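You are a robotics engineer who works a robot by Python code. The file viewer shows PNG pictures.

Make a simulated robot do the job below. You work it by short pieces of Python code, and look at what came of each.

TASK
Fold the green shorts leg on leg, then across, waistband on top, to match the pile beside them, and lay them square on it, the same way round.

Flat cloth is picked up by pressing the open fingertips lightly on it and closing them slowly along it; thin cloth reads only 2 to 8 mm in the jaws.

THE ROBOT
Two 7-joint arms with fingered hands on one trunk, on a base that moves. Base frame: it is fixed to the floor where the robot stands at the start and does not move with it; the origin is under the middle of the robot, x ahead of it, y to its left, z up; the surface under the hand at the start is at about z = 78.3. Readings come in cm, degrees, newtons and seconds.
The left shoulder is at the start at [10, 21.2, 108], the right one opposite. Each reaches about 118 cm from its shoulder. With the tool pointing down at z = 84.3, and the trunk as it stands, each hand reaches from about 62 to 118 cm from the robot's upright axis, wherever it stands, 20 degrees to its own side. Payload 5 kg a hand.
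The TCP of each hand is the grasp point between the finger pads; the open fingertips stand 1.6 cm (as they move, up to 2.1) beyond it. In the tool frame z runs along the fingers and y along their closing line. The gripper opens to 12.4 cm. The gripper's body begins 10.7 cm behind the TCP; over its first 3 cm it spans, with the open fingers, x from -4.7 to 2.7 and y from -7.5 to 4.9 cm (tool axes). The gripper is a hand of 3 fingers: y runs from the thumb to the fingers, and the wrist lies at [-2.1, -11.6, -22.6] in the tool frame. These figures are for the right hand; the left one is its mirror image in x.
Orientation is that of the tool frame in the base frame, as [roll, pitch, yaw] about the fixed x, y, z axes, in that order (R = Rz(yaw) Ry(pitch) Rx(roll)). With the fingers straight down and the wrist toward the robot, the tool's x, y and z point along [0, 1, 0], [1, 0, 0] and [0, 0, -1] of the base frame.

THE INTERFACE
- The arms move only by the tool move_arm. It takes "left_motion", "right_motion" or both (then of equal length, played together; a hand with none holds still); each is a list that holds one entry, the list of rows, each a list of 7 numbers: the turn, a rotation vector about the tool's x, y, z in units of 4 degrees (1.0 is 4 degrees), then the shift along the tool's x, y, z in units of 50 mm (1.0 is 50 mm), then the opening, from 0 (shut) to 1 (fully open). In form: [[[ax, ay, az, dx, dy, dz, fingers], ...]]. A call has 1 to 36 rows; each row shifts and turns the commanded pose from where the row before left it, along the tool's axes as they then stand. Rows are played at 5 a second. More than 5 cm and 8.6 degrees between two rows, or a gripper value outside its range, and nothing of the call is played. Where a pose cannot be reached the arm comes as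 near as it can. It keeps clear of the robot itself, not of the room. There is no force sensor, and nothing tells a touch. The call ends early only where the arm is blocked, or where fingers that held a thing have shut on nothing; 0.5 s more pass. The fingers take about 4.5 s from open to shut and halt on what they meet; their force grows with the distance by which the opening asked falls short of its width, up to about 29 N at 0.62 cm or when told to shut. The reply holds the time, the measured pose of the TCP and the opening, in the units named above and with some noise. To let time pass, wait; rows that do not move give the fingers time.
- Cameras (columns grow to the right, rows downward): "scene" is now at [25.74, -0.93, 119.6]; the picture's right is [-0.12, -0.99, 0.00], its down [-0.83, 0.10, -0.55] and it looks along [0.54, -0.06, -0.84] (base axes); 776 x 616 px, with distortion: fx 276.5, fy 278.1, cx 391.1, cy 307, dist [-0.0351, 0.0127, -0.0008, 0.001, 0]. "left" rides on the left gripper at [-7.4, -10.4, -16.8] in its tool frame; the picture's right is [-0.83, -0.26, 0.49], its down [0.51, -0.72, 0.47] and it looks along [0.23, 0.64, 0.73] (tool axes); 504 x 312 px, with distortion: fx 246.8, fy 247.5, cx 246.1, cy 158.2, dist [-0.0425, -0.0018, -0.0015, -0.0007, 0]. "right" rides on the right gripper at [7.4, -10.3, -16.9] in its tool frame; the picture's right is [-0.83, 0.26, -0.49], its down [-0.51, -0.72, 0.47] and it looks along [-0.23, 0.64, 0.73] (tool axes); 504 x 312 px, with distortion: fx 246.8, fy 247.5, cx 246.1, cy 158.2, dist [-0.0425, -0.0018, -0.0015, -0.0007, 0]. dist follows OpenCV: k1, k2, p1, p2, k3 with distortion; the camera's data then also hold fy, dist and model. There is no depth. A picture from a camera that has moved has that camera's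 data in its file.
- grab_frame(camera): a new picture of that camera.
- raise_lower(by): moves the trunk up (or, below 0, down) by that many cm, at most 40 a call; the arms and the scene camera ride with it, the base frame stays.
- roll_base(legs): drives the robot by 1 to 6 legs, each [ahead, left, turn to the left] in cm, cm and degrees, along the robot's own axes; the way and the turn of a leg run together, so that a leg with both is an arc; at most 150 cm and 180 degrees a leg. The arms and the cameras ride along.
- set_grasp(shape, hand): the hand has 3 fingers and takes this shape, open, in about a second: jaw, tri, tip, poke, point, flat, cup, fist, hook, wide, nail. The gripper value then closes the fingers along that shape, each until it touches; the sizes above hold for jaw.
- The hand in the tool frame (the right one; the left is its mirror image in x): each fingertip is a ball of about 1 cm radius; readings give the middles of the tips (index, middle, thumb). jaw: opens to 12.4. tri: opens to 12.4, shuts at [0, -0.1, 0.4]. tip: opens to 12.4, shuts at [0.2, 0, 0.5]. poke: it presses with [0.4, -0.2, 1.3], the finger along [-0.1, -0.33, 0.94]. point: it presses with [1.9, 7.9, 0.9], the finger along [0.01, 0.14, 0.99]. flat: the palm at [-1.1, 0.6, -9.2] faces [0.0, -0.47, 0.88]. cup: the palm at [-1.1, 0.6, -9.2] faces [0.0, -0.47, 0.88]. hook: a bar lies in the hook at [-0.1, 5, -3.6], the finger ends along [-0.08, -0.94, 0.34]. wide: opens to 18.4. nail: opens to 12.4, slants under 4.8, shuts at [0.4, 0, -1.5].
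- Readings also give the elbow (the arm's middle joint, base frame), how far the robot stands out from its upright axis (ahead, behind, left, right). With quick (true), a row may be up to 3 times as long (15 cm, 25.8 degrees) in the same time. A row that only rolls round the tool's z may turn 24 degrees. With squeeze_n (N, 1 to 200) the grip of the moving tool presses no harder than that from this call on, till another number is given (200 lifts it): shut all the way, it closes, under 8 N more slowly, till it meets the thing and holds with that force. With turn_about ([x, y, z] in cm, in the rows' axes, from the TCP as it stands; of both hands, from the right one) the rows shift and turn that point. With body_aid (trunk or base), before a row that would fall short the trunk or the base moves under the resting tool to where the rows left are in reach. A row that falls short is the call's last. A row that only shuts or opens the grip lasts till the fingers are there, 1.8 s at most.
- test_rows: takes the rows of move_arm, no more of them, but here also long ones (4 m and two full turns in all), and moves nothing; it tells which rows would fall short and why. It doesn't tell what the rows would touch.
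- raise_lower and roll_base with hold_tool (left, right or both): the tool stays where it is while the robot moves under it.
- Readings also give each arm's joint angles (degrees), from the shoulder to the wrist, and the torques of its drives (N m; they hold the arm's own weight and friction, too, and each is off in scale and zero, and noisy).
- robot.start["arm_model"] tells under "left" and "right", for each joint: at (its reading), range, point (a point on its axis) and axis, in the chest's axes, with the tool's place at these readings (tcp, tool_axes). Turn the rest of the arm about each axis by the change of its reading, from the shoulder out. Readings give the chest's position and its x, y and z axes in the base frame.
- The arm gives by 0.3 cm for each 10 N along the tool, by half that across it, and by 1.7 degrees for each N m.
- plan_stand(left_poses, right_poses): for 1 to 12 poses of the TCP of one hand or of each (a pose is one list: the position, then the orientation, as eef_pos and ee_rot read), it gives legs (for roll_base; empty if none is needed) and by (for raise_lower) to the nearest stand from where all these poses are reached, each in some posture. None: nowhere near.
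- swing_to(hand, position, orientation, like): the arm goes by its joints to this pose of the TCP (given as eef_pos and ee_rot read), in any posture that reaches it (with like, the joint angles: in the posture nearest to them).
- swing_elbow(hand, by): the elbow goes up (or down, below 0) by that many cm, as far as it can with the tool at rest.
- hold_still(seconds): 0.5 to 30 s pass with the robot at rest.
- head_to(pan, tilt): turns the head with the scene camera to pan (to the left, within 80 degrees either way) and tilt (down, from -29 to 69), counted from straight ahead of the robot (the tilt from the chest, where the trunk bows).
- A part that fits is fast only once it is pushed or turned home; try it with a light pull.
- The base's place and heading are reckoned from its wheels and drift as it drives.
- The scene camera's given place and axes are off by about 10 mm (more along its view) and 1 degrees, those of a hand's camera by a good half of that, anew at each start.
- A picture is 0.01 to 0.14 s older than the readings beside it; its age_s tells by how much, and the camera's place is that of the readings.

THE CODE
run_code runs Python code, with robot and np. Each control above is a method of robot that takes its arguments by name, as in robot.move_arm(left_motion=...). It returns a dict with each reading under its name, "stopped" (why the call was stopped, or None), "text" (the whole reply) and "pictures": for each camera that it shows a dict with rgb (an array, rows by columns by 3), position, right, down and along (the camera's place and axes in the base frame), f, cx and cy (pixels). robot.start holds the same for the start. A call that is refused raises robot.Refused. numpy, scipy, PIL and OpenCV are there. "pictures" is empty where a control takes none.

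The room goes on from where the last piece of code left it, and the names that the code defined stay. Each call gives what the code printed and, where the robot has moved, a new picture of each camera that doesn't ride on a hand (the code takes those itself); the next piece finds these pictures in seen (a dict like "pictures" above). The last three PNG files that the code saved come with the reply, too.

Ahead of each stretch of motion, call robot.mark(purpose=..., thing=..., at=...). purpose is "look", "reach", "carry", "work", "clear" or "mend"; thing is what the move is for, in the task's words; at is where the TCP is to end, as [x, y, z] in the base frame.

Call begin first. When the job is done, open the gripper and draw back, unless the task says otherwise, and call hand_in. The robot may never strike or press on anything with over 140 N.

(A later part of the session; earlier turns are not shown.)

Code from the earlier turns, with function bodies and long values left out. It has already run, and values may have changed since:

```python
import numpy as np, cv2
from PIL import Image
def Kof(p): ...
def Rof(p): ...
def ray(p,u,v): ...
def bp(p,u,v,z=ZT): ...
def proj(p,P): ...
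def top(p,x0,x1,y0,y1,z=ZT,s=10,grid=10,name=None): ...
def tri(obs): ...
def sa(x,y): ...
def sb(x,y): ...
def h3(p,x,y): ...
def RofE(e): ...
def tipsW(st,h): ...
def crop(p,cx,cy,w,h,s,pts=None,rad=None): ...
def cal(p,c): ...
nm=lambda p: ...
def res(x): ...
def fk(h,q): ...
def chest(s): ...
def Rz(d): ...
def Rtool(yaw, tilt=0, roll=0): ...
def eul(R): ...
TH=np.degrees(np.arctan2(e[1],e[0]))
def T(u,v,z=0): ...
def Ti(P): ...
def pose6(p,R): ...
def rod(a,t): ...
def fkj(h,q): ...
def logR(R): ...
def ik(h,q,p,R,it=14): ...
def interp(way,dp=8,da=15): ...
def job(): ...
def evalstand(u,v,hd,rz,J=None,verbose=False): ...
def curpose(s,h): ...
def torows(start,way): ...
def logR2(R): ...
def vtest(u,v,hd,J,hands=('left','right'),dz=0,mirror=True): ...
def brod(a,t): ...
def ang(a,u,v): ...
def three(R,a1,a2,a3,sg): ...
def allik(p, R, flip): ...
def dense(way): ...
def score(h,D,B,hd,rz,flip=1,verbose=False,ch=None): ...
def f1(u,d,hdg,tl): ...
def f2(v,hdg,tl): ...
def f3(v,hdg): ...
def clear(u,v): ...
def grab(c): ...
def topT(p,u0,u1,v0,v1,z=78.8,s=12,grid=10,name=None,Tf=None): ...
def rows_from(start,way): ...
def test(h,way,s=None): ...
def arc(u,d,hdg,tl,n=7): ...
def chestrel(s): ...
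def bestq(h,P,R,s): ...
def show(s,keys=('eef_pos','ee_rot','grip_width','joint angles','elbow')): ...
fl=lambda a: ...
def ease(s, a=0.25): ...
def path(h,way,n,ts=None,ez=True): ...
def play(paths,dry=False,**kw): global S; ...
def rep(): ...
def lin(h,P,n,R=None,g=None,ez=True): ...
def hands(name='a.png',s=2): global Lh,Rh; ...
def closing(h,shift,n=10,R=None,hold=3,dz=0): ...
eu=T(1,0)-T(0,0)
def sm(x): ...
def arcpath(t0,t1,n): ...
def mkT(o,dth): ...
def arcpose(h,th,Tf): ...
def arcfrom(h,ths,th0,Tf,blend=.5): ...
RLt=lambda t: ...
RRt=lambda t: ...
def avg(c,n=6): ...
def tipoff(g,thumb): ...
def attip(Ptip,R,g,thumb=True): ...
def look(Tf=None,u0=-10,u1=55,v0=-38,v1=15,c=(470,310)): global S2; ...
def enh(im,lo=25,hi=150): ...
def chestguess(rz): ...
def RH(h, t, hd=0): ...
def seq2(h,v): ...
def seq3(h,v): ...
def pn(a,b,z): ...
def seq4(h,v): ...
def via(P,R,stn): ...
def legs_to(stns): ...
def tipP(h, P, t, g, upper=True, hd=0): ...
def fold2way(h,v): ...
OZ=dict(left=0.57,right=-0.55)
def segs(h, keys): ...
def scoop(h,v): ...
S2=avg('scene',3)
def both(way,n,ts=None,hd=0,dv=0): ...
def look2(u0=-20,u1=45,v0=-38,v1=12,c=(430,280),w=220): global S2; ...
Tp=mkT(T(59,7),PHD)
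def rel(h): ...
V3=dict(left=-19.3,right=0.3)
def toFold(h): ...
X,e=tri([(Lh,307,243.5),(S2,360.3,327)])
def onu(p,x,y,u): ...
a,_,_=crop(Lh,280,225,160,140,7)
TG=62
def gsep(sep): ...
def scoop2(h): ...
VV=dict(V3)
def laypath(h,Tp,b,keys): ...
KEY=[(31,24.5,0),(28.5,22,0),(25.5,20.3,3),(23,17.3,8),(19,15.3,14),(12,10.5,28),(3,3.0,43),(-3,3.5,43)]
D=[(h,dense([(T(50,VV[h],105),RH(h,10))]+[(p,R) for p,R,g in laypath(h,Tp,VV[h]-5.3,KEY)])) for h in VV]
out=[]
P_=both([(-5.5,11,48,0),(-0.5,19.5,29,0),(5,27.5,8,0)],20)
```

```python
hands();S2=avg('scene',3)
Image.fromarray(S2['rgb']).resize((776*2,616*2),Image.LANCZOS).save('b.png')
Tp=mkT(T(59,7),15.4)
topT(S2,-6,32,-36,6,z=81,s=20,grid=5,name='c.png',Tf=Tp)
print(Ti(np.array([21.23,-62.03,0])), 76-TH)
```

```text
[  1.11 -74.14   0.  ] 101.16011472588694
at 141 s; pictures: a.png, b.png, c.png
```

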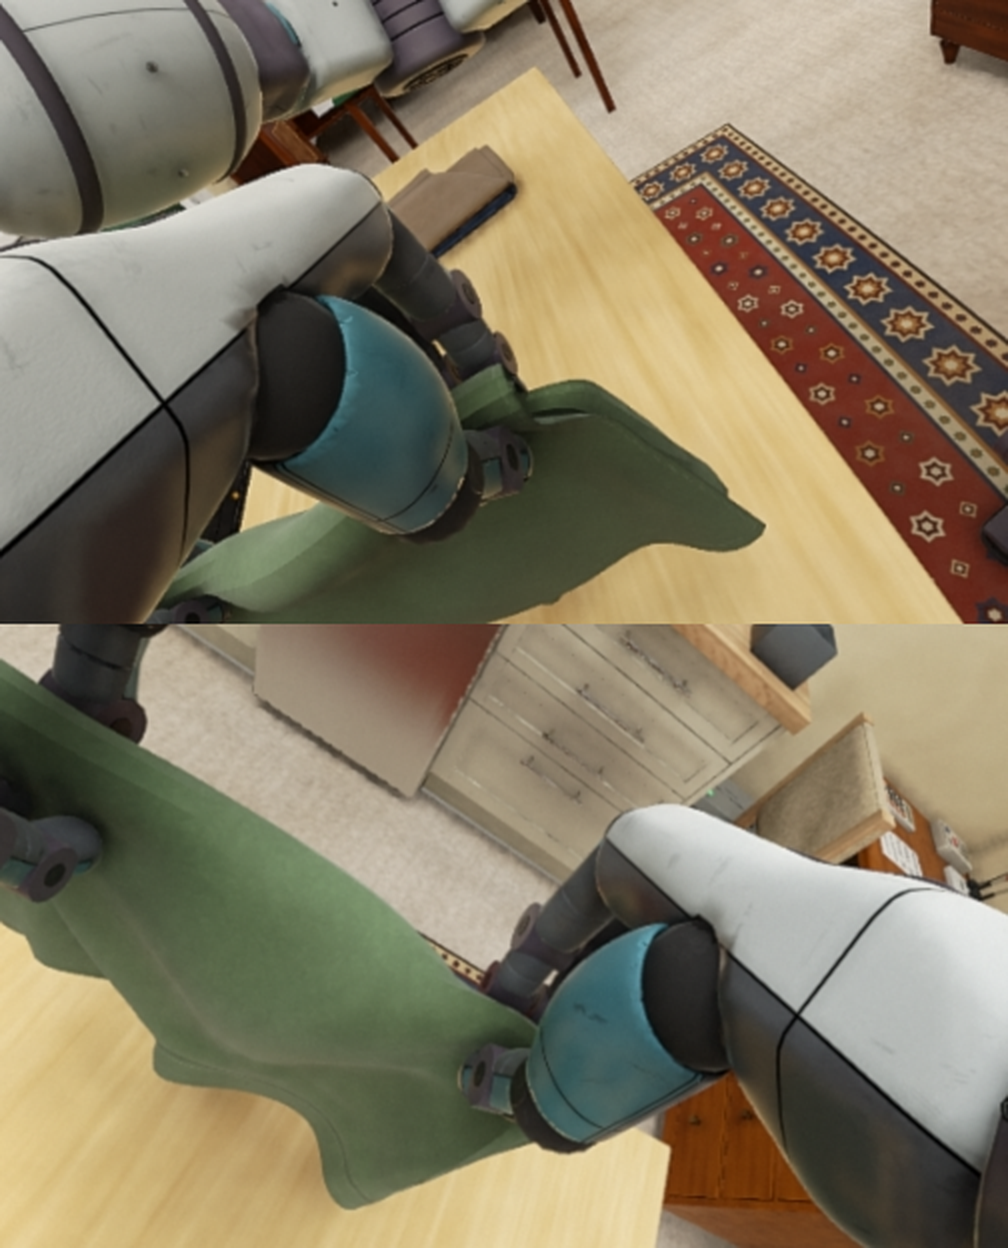

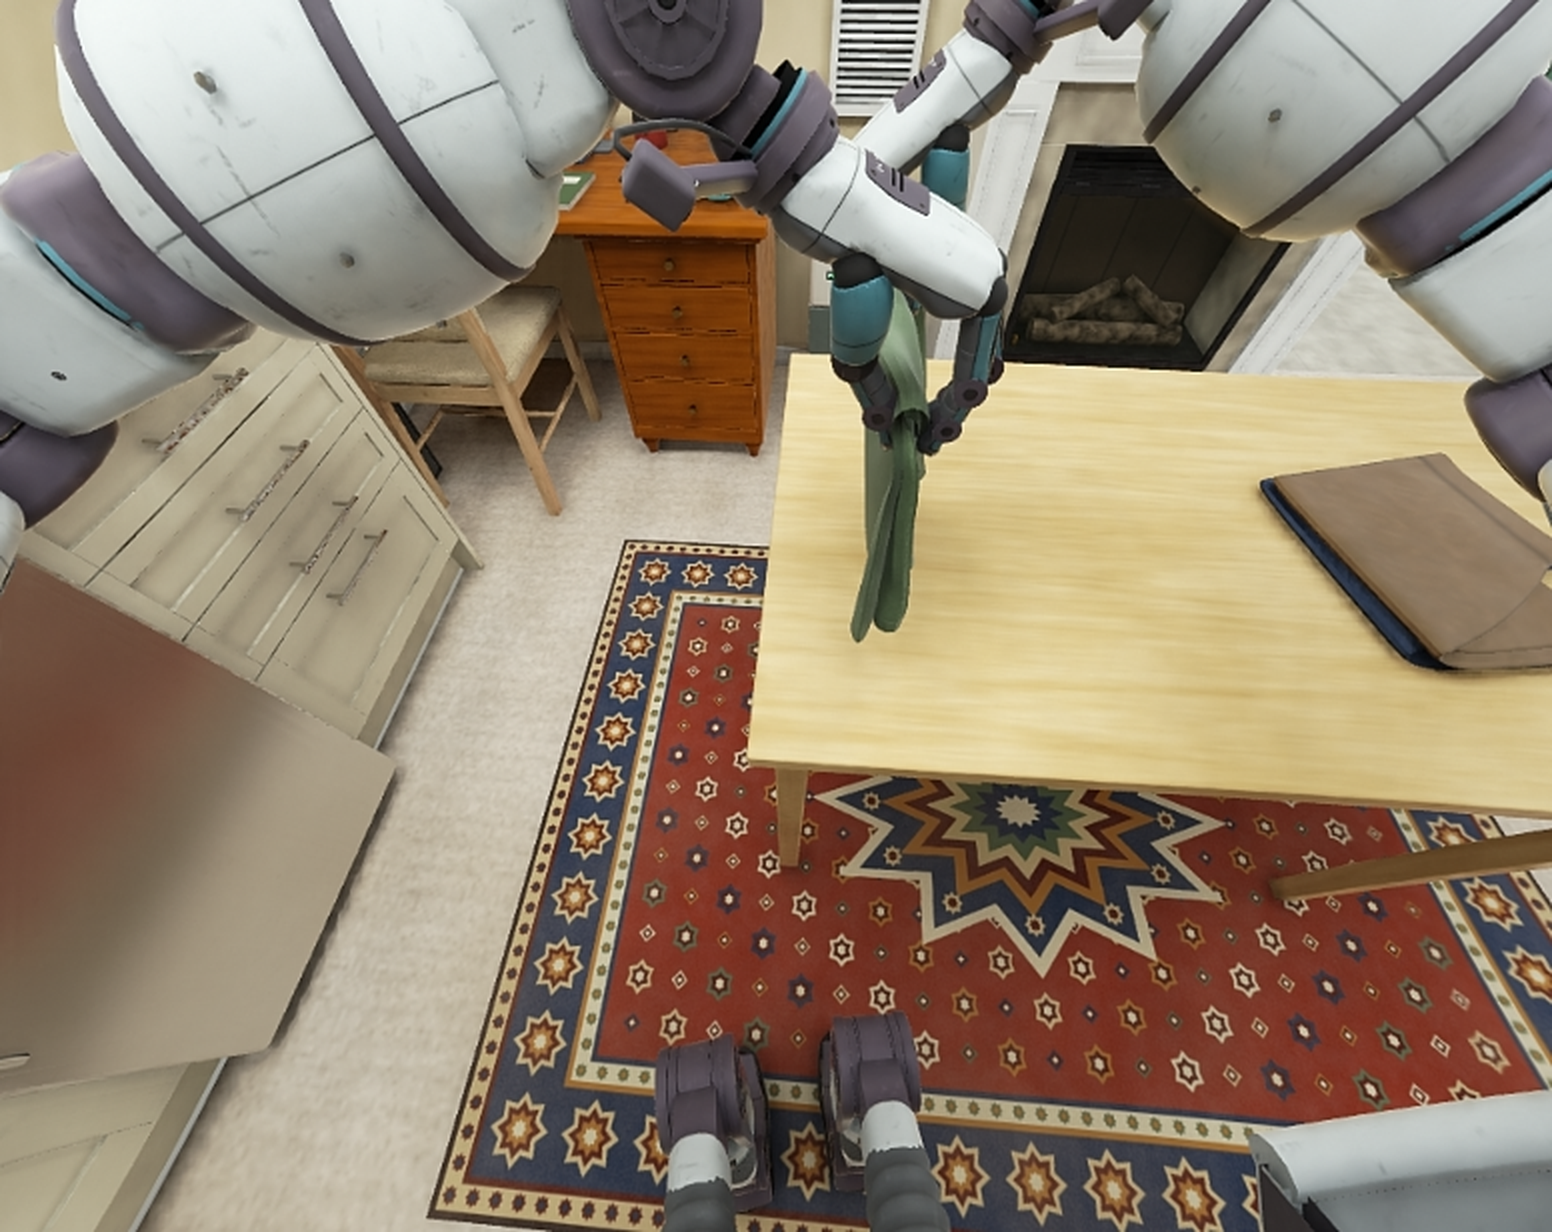

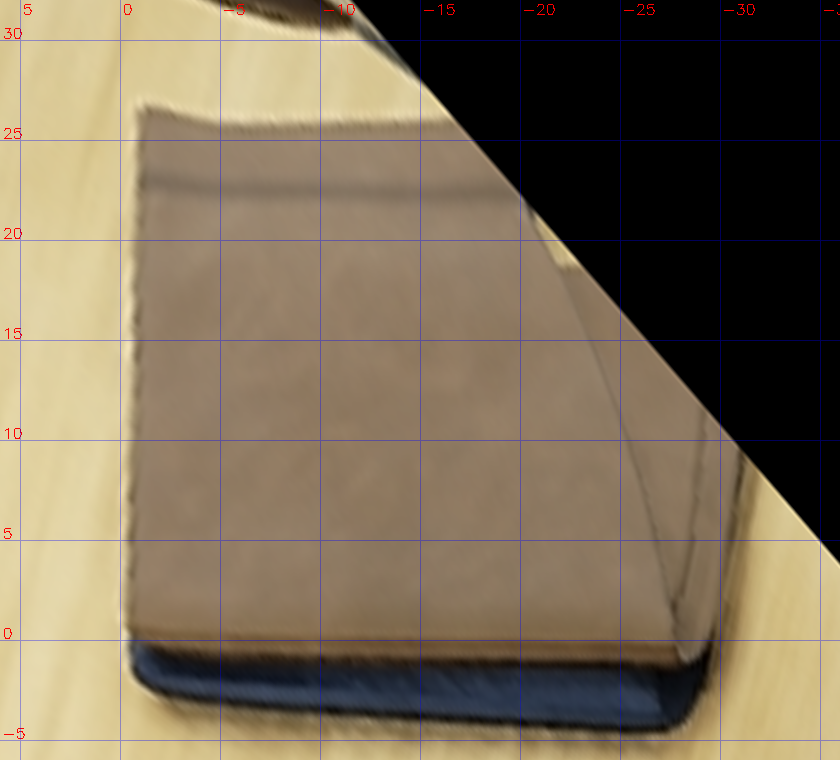

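```python
L=legs_to([(T(62,-72),TH+88)]);print(L)
robot.mark(purpose='carry',thing='folded green shorts to the pile',at=[float(x) for x in T(82.6,-0.4,105.2)])
S=robot.roll_base(legs=L)
CMD={h:curpose(S,h)+(0.,) for h in ('left','right')}
rep();print(S['robot x, y, heading'],Ti(np.array(list(S['robot x, y, heading'][:2])+[0])),S['robot x, y, heading'][2]-TH, S['chest position'])
hands();S2=avg('scene',3)
Image.fromarray(S2['rgb']).resize((776*2,616*2),Image.LANCZOS).save('b.png')
topT(S2,-8,32,-38,6,z=81,s=20,grid=5,name='c.png',Tf=Tp)
```

```text
[[-2.7314690983743626, -61.0035172495028, -13.160114725886942]]
t 146.9 stopped None
left T [ 78.23 -19.06] z 106.32 err [0. 0. 0.] [0. 0. 0.] w 0.55 tips [[-0.98, 1.12, 0.36], [1.5, 1.19, 0.49], [-0.11, -1.2, 0.31]] 
    q [114.2, 28.8, -71.2, 115.8, 103.0, -63.0, -16.0] tq [38.9, -1.7, 17.86, -1.26, 0.47, 1.37, 0.33] el [63.89, -21.1, 114.38]
right T [82.61  0.04] z 105.25 err [0. 0. 0.] [0. 0. 0.] w 0.43 tips [[0.87, 1.3, 0.67], [-1.6, 1.04, 0.49], [0.29, -1.06, 0.24]] 
    q [107.8, 47.6, -58.2, 98.2, 98.7, -87.9, -29.1] tq [30.92, 3.96, 10.95, 2.97, 1.14, 1.62, -0.26] el [145.11, -72.51, 112.39]
[77.52, -85.93, 63.4] [ 62.22 -71.84   0.  ] 88.56011472588695 [80.45, -79.95, 119.48]
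at 149 s; pictures: scene, a.png, b.png, c.png
```

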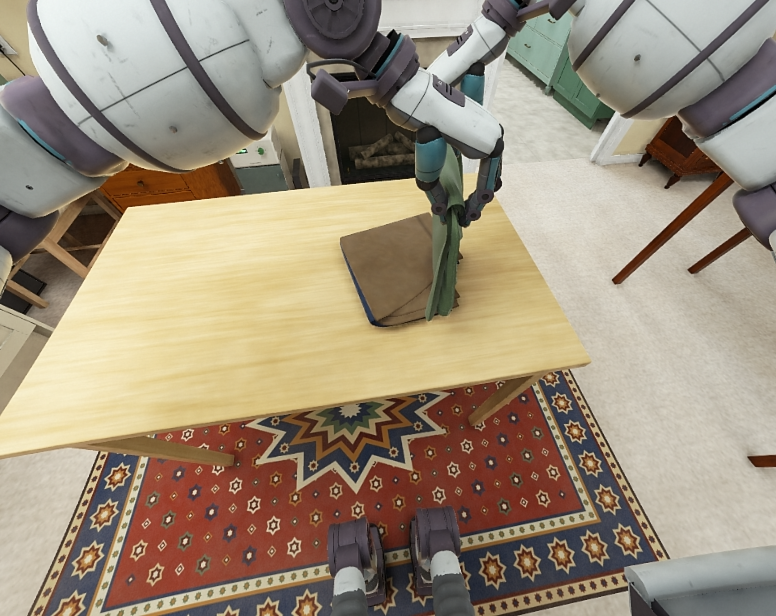

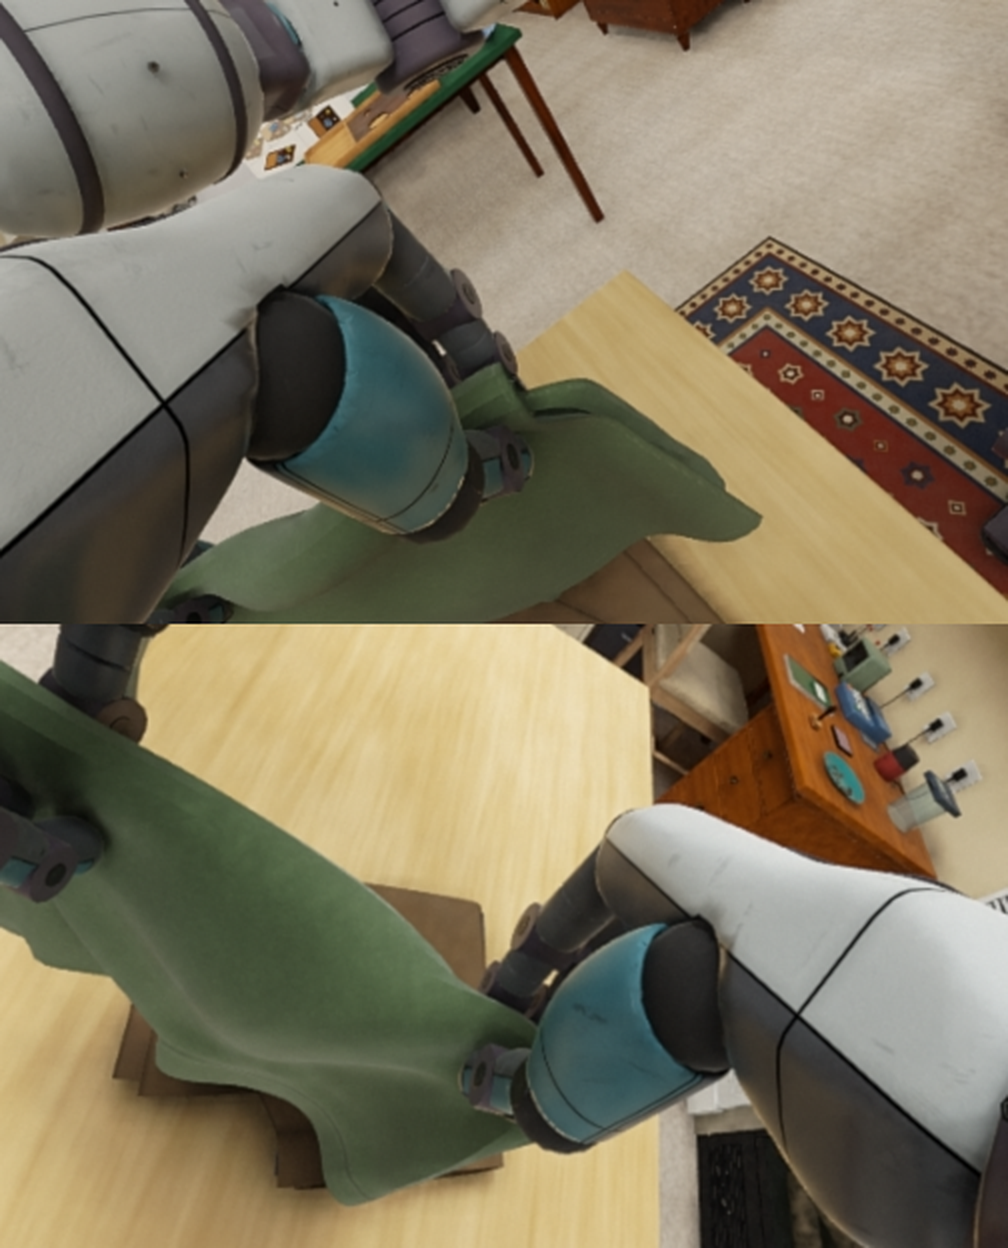

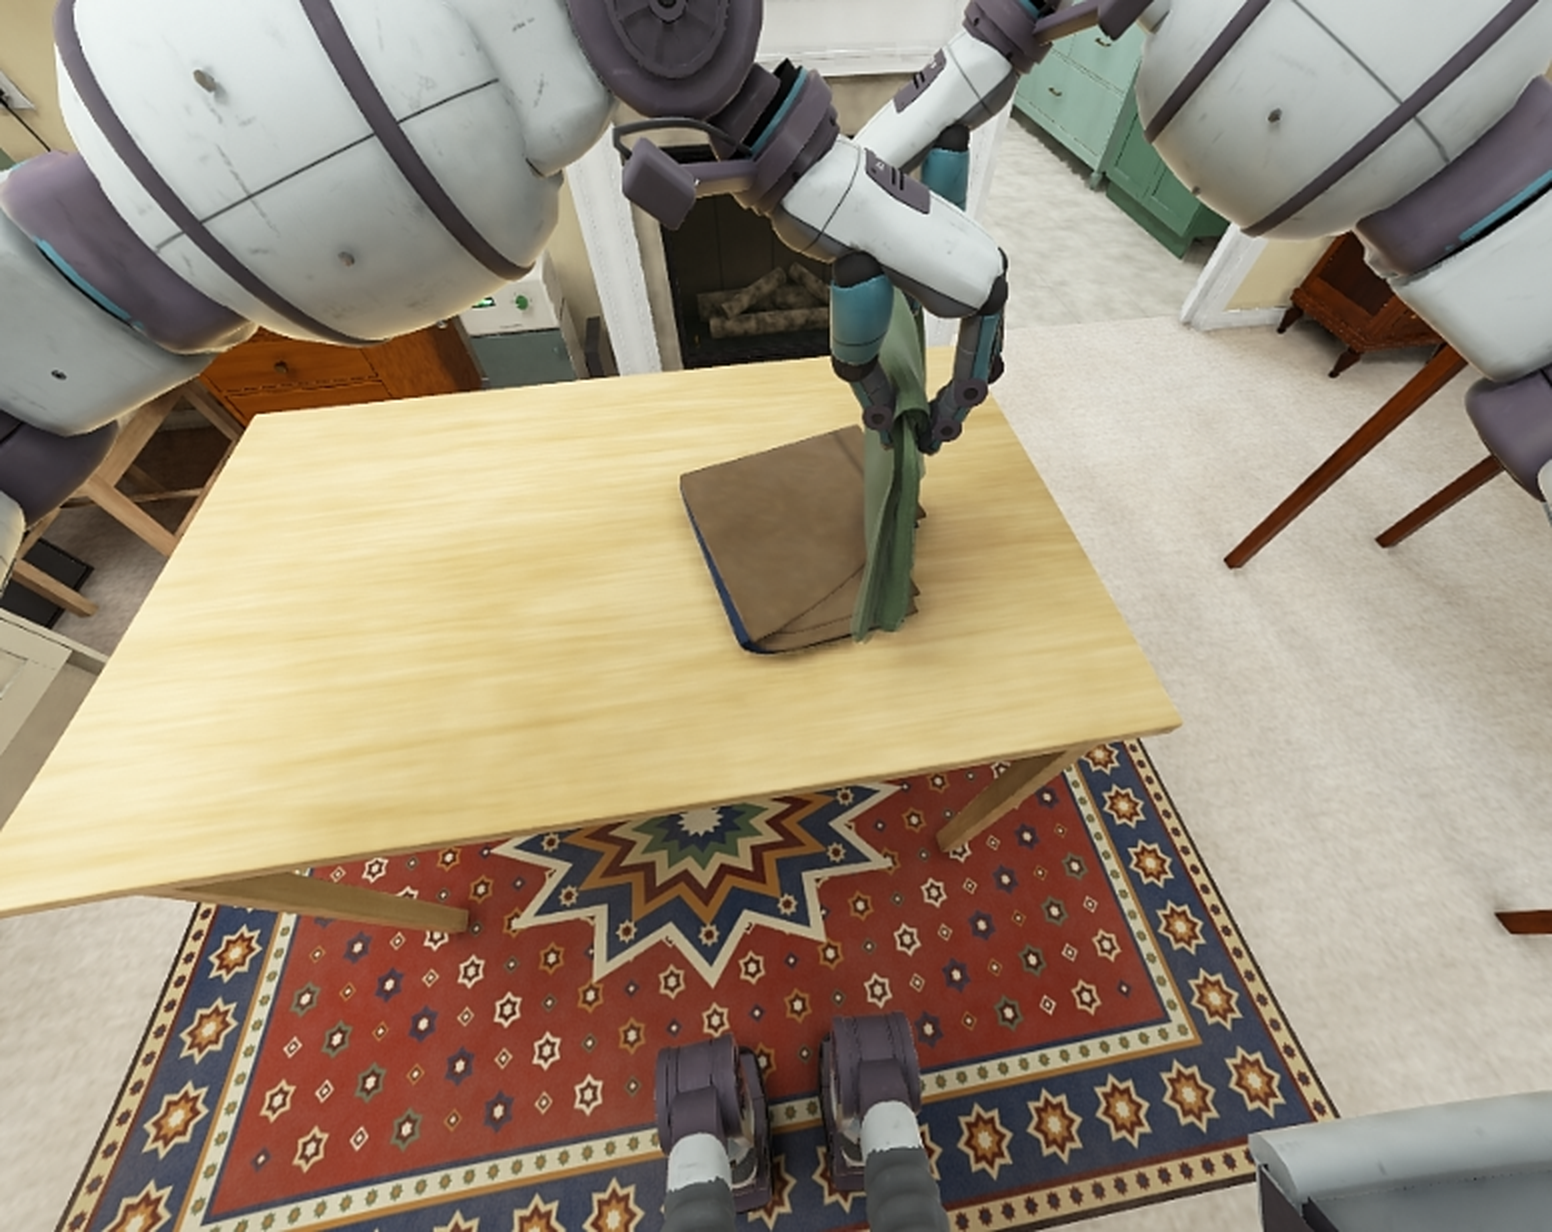

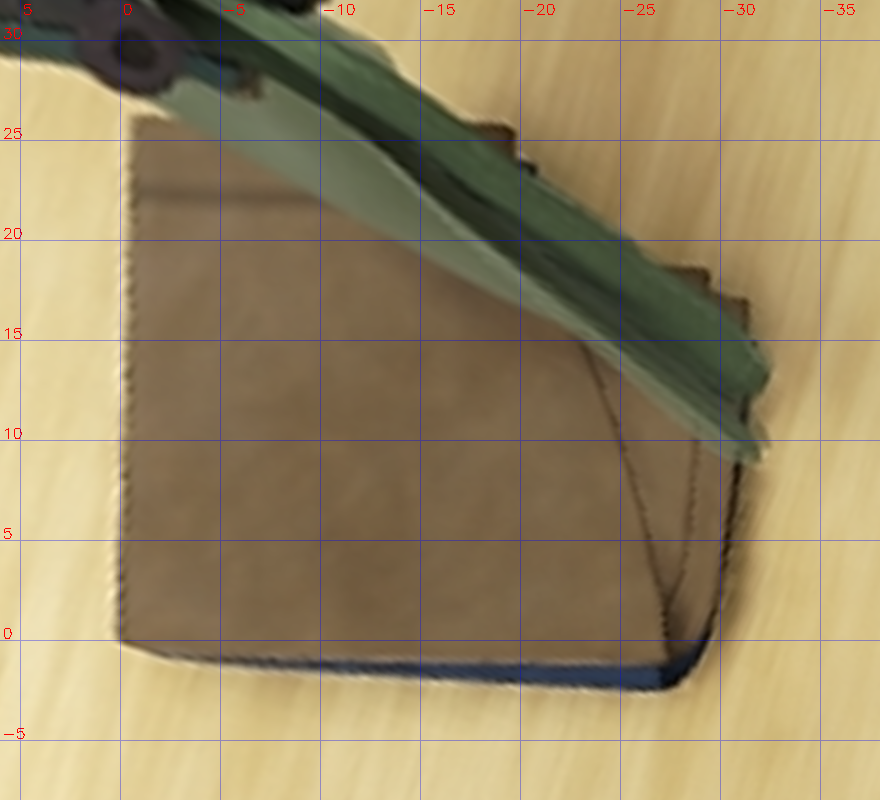

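```python
Lh=avg('left',3);Rh=avg('right',3);S2=avg('scene',4)
Tp=mkT(T(58.7,6.9),14.0)
topT(S2,-8,32,-38,6,z=81.1,s=22,grid=5,name='a.png',Tf=Tp)
topT(Rh,-8,32,-38,6,z=81.1,s=22,grid=5,name='b.png',Tf=Tp)
topT(Lh,-8,32,-38,6,z=81.1,s=22,grid=5,name='c.png',Tf=Tp)
for h in CMD: print(h,Tp.inv(CMD[h][0]))
print(Tp.inv(S2['position']),Tp.inv(Rh['position']),Tp.inv(Lh['position']))
```

```text
left [ 12.67 -29.91 106.32]
right [ 21.54 -12.44 105.25]
[ -8.69 -56.15 132.12] [ 25.12 -22.66 124.01] [ -1.43 -31.17 121.51]
at 149 s; pictures: a.png, b.png, c.png
```

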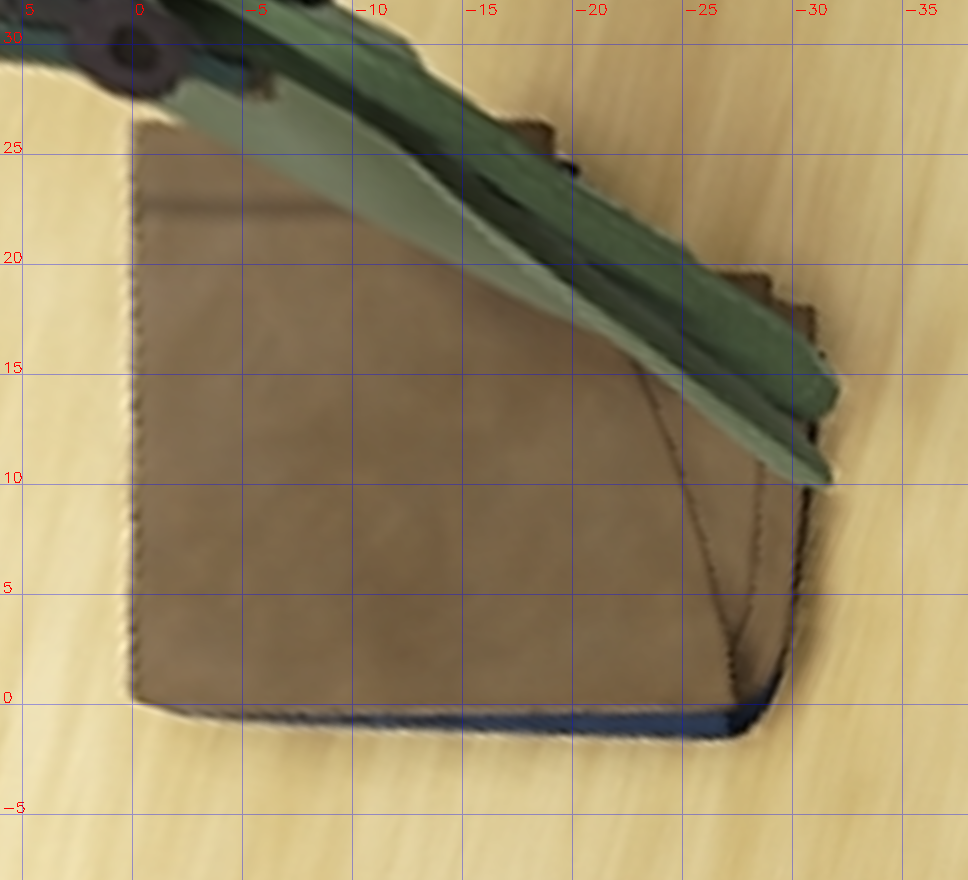

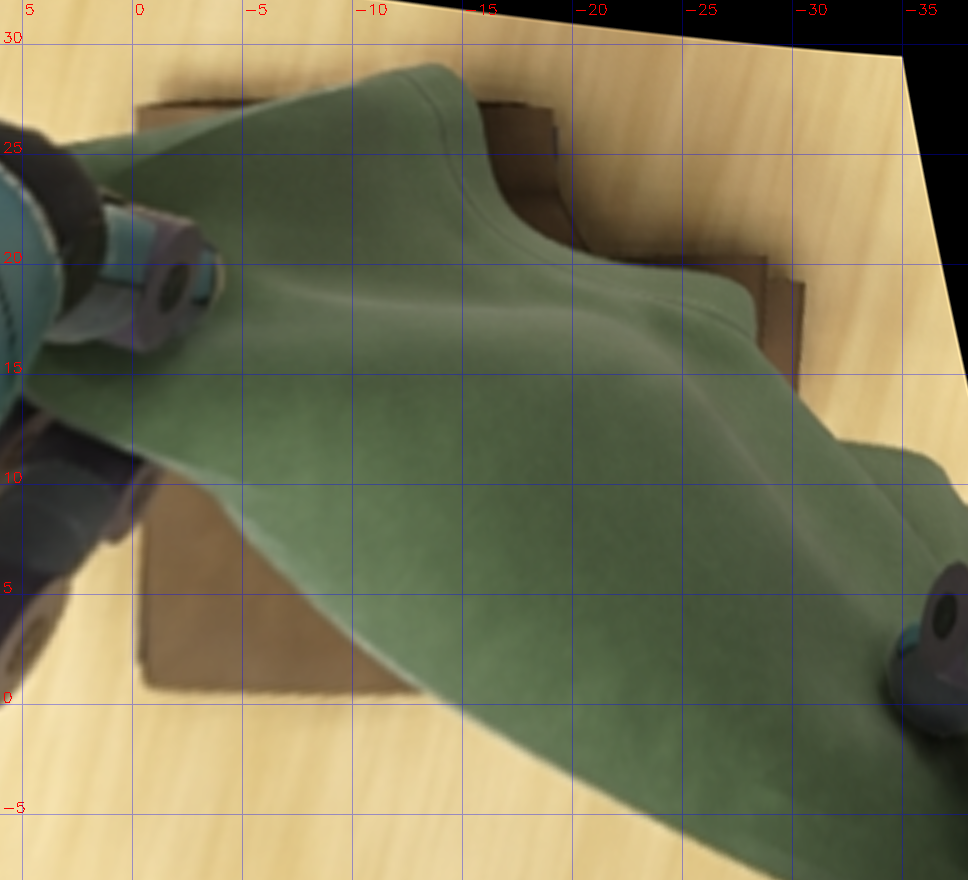

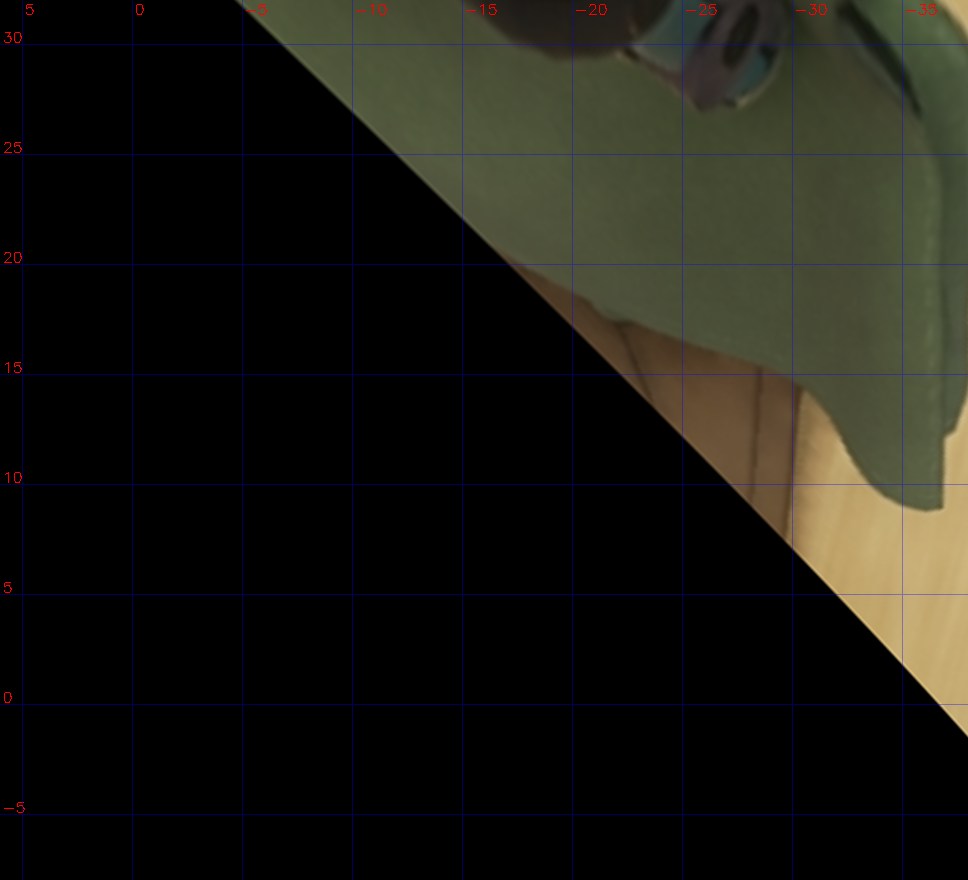

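```python
def pair(a,b,z,t,dh=0,g=0,sep=19.6):
    # midpoint (a,b) in the pile frame, z above pile top, extra heading dh
    out={}
    for h,sg in (('left',-1),('right',1)):
        o=Rz(dh)@np.array([0,sg*sep/2,0])
        out[h]=(Tp(a+o[0],b+o[1],81.1+z+OZ[h]),RH(h,t,Tp.th-TH+dh),g)
    return out
def curpair():
    l=Tp.inv(CMD['left'][0]);r=Tp.inv(CMD['right'][0]);m=(l+r)/2;d=r-l
    zl=CMD['left'][1][:,2]
    return np.array([m[0],m[1],m[2]-81.1-(OZ['left']+OZ['right'])/2,np.degrees(np.arccos(-zl[2])),np.degrees(np.arctan2(-d[0],d[1]))]),np.hypot(d[0],d[1])
def pairpath(keys,k0=None):
    # keys: ((a,b,z,t,dh),rows)
    k0=curpair()[0] if k0 is None else k0
    ns=np.cumsum([0]+[k[1] for k in keys]);X=np.array([k0]+[np.array(k[0],float) for k in keys])
    s=np.arange(1,ns[-1]+1)
    return X,ns
print(curpair())
BM=-14.5
k0=curpair()[0];k1=np.array([31,BM,24.6,2,0])
n=14
W=[pair(*(k0+(k1-k0)*ease(i/n))) for i in range(1,n+1)]
P1={h:[w[h] for w in W] for h in ('left','right')}
play(P1,dry=True)
KEYS=[(31,BM,24.6,2,0),(28.5,BM,22,2,0),(25.8,BM,19.8,4,0),(23.3,BM,17.3,8,0),(19,BM,15.3,14,0),(12,BM,10.5,28,0),(7,BM,6.3,37,0),(3.6,BM,3,43,0),(-2.5,BM,3.5,43,0),(-4,BM,12,35,0)]
P2={h:P1[h]+[pair(*k)[h] for k in KEYS[1:]] for h in P1}
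play(P2,dry=True)
# hanging tips
```

```text
(array([ 17.11, -21.18,  24.68,   7.9 , -26.91]), np.float64(19.58833326242946))
left 14 max step cm 1.85 deg 2.62
right 14 max step cm 1.20 deg 2.62
every row is in reach
left 23 max step cm 8.63 deg 14.00
right 23 max step cm 8.63 deg 14.00
every row is in reach
at 149 s; pictures: scene
```

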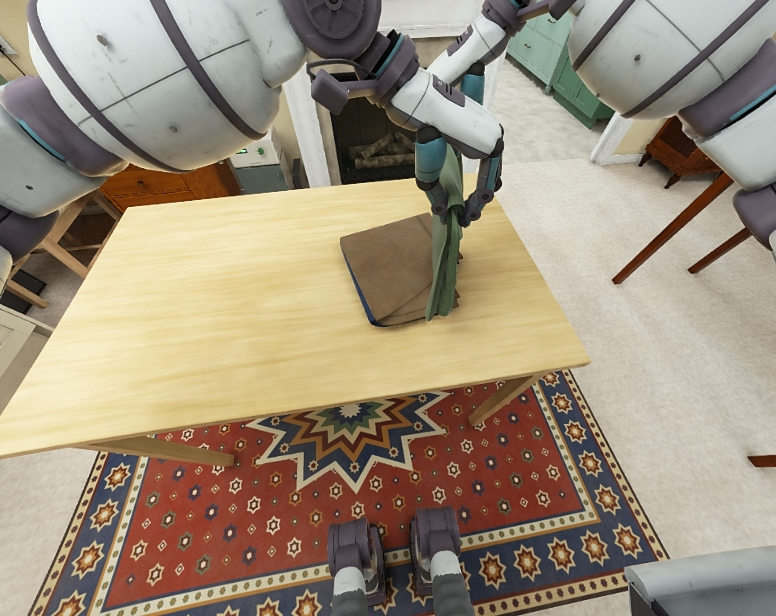

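```python
robot.mark(purpose='carry',thing='folded green shorts onto the pile',at=[float(x) for x in pair(3.6,BM,3,43)['right'][0]])
play(P1)
hands();S2=avg('scene',3)
a,_,_=crop(S2,470,240,220,200,6);Image.fromarray(a).save('c.png')
topT(S2,-8,45,-38,6,z=81.1,s=18,grid=5,name='b.png',Tf=Tp)
```

```text
t 152.1 stopped None
left T [94.67 -9.13] z 106.28 err [0.04 0.04 0.01] [-0.22 -0.06 -0.24] w 0.53 tips [[-0.98, 1.12, 0.36], [1.5, 1.19, 0.49], [0.03, -1.27, 0.37]] 
    q [122.8, 8.6, -80.0, 94.7, 84.4, -61.9, 13.1] tq [43.51, -0.86, 20.55, -1.06, -0.24, 1.5, 0.43] el [80.51, -24.61, 120.49]
right T [89.9   9.85] z 105.16 err [-0.01  0.01  0.01] [-0.22 -0.06 -0.24] w 0.41 tips [[0.87, 1.3, 0.67], [-1.6, 1.04, 0.49], [0.29, -1.06, 0.24]] 
    q [111.0, 38.2, -56.9, 66.8, 106.8, -103.0, -71.7] tq [36.79, 2.93, 8.86, 7.99, 2.01, 0.58, -0.06] el [141.99, -65.11, 113.41]
at 153 s; pictures: scene, a.png, c.png, b.png
```

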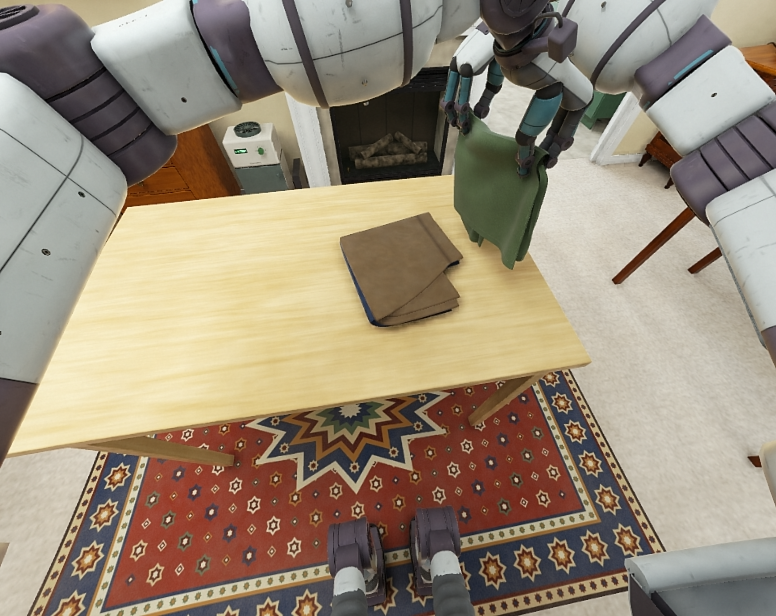

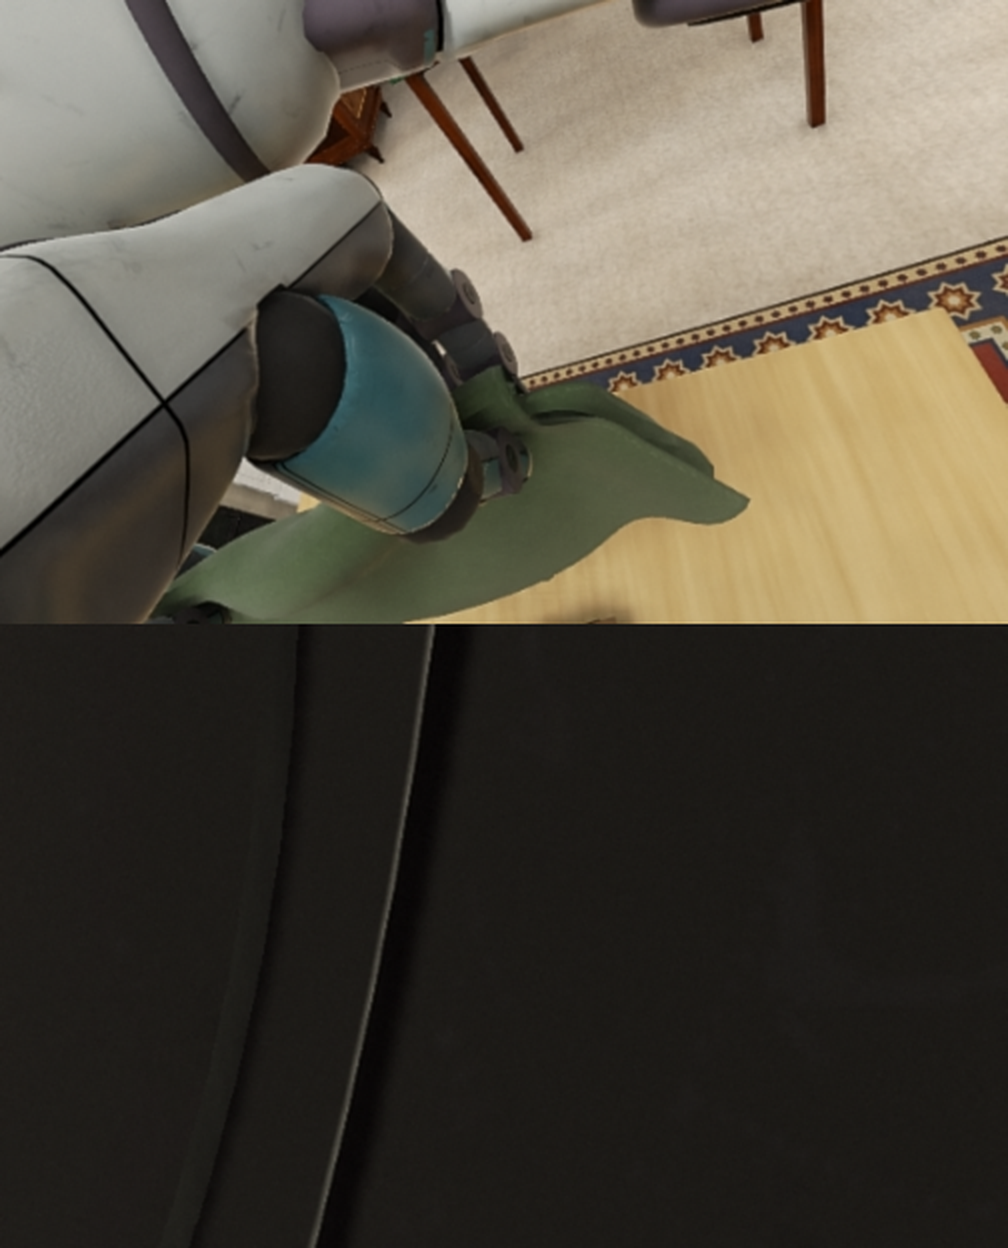

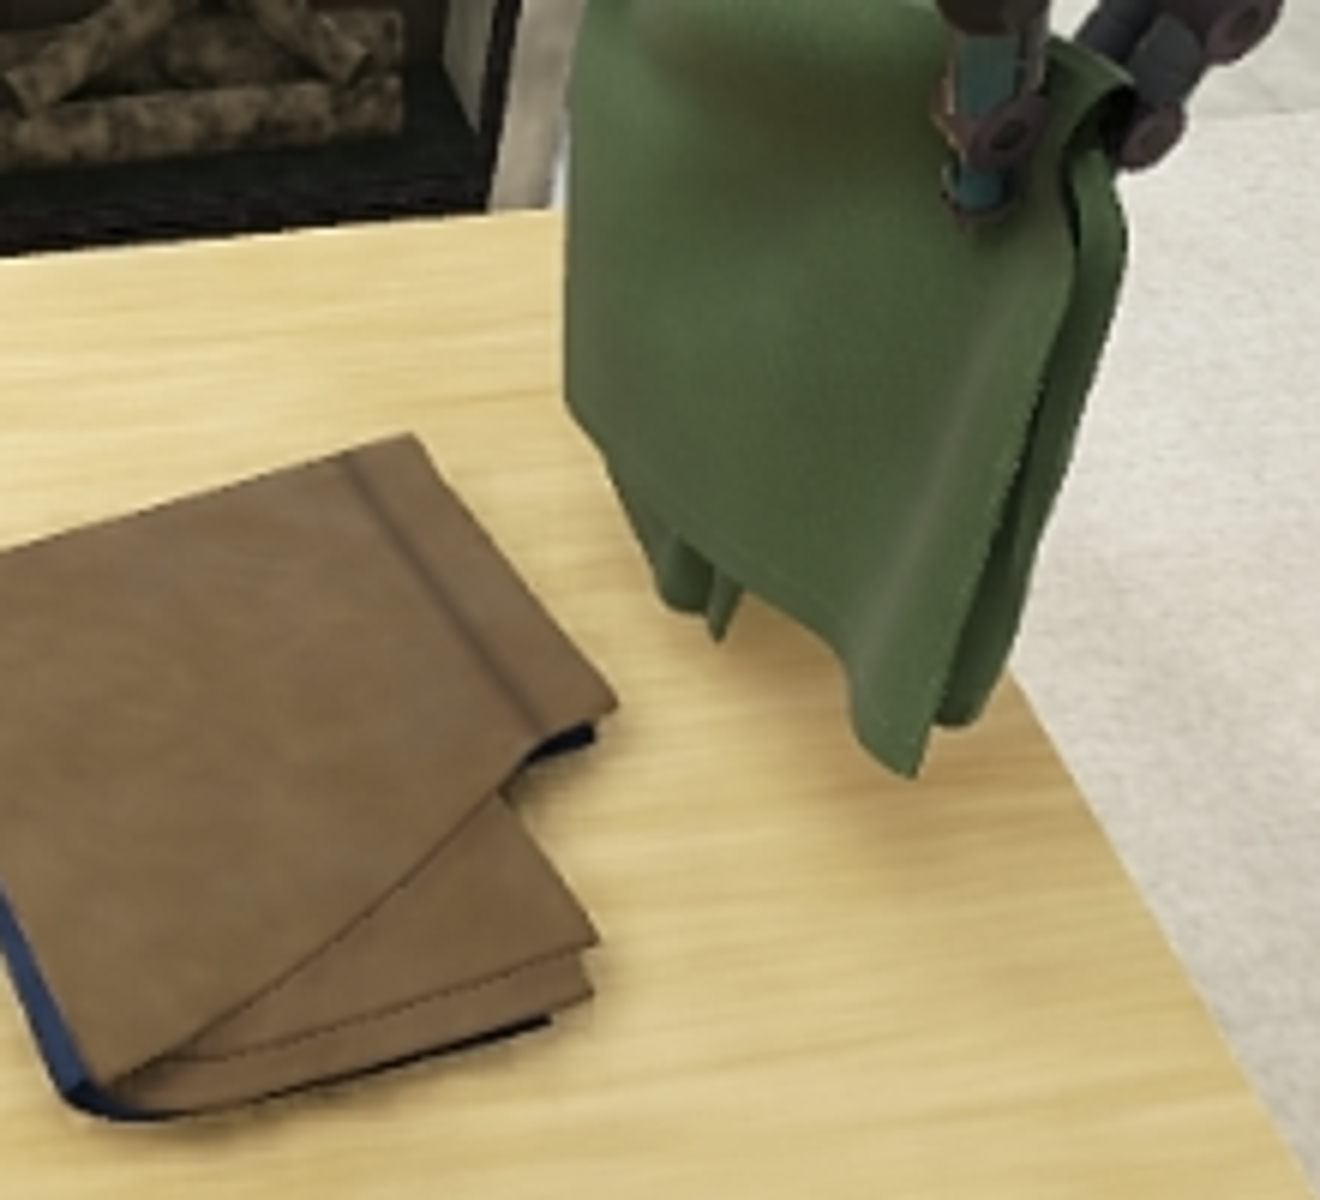

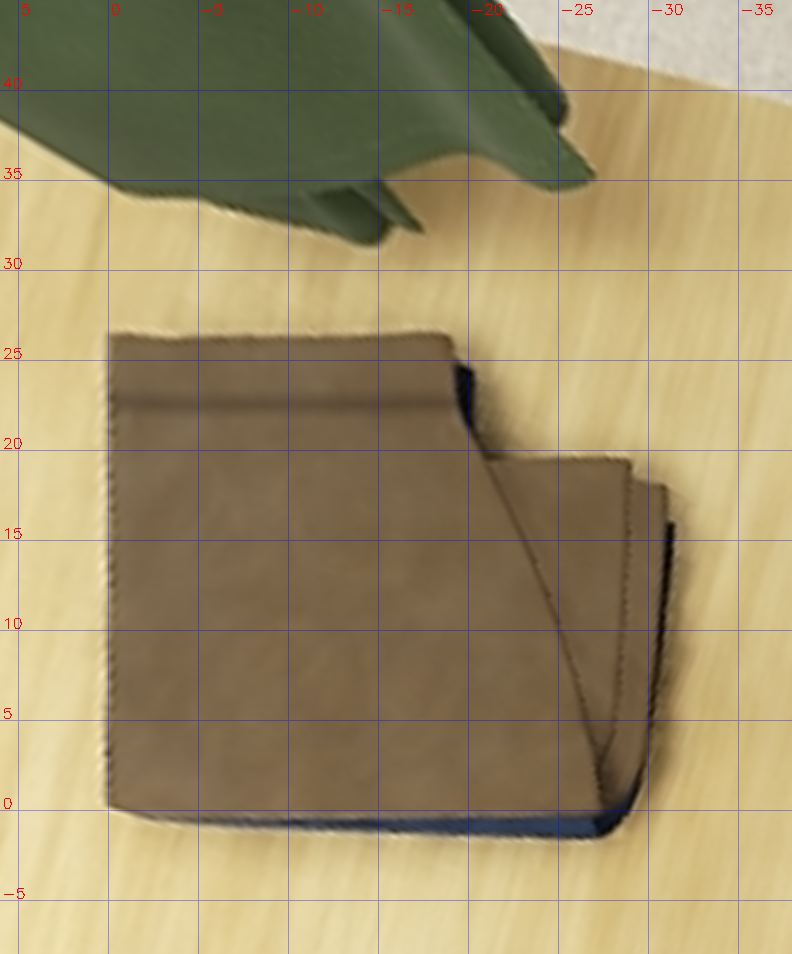

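```python
Lh=grab('left');S2=grab('scene')
a,x0,y0=crop(S2,495,230,110,110,9);Image.fromarray(a).save('b.png');print(x0,y0)
a,x0,y0=crop(Lh,330,240,130,130,8);Image.fromarray(a).save('c.png');print(x0,y0)
for o in [[(Lh,373.5,250),(S2,512,269.2)],[(Lh,356.5,234.5),(S2,521.2,259.8)],[(Lh,275,289.5),(S2,479,246.5)]]:
    X,e=tri(o);print(Tp.inv(X)-[0,0,81.1],e)
```

```text
440 175
265 175
[ 28.25 -31.78   8.23] [[-0.1, 0.3], [0.2, 0.1]]
[ 30.42 -31.08   9.4 ] [[0.1, -0.5], [-0.3, -0.0]]
[ 31.49 -16.3    0.2 ] [[4.9, -6.8], [-4.4, -2.7]]
at 153 s; pictures: b.png, c.png
```

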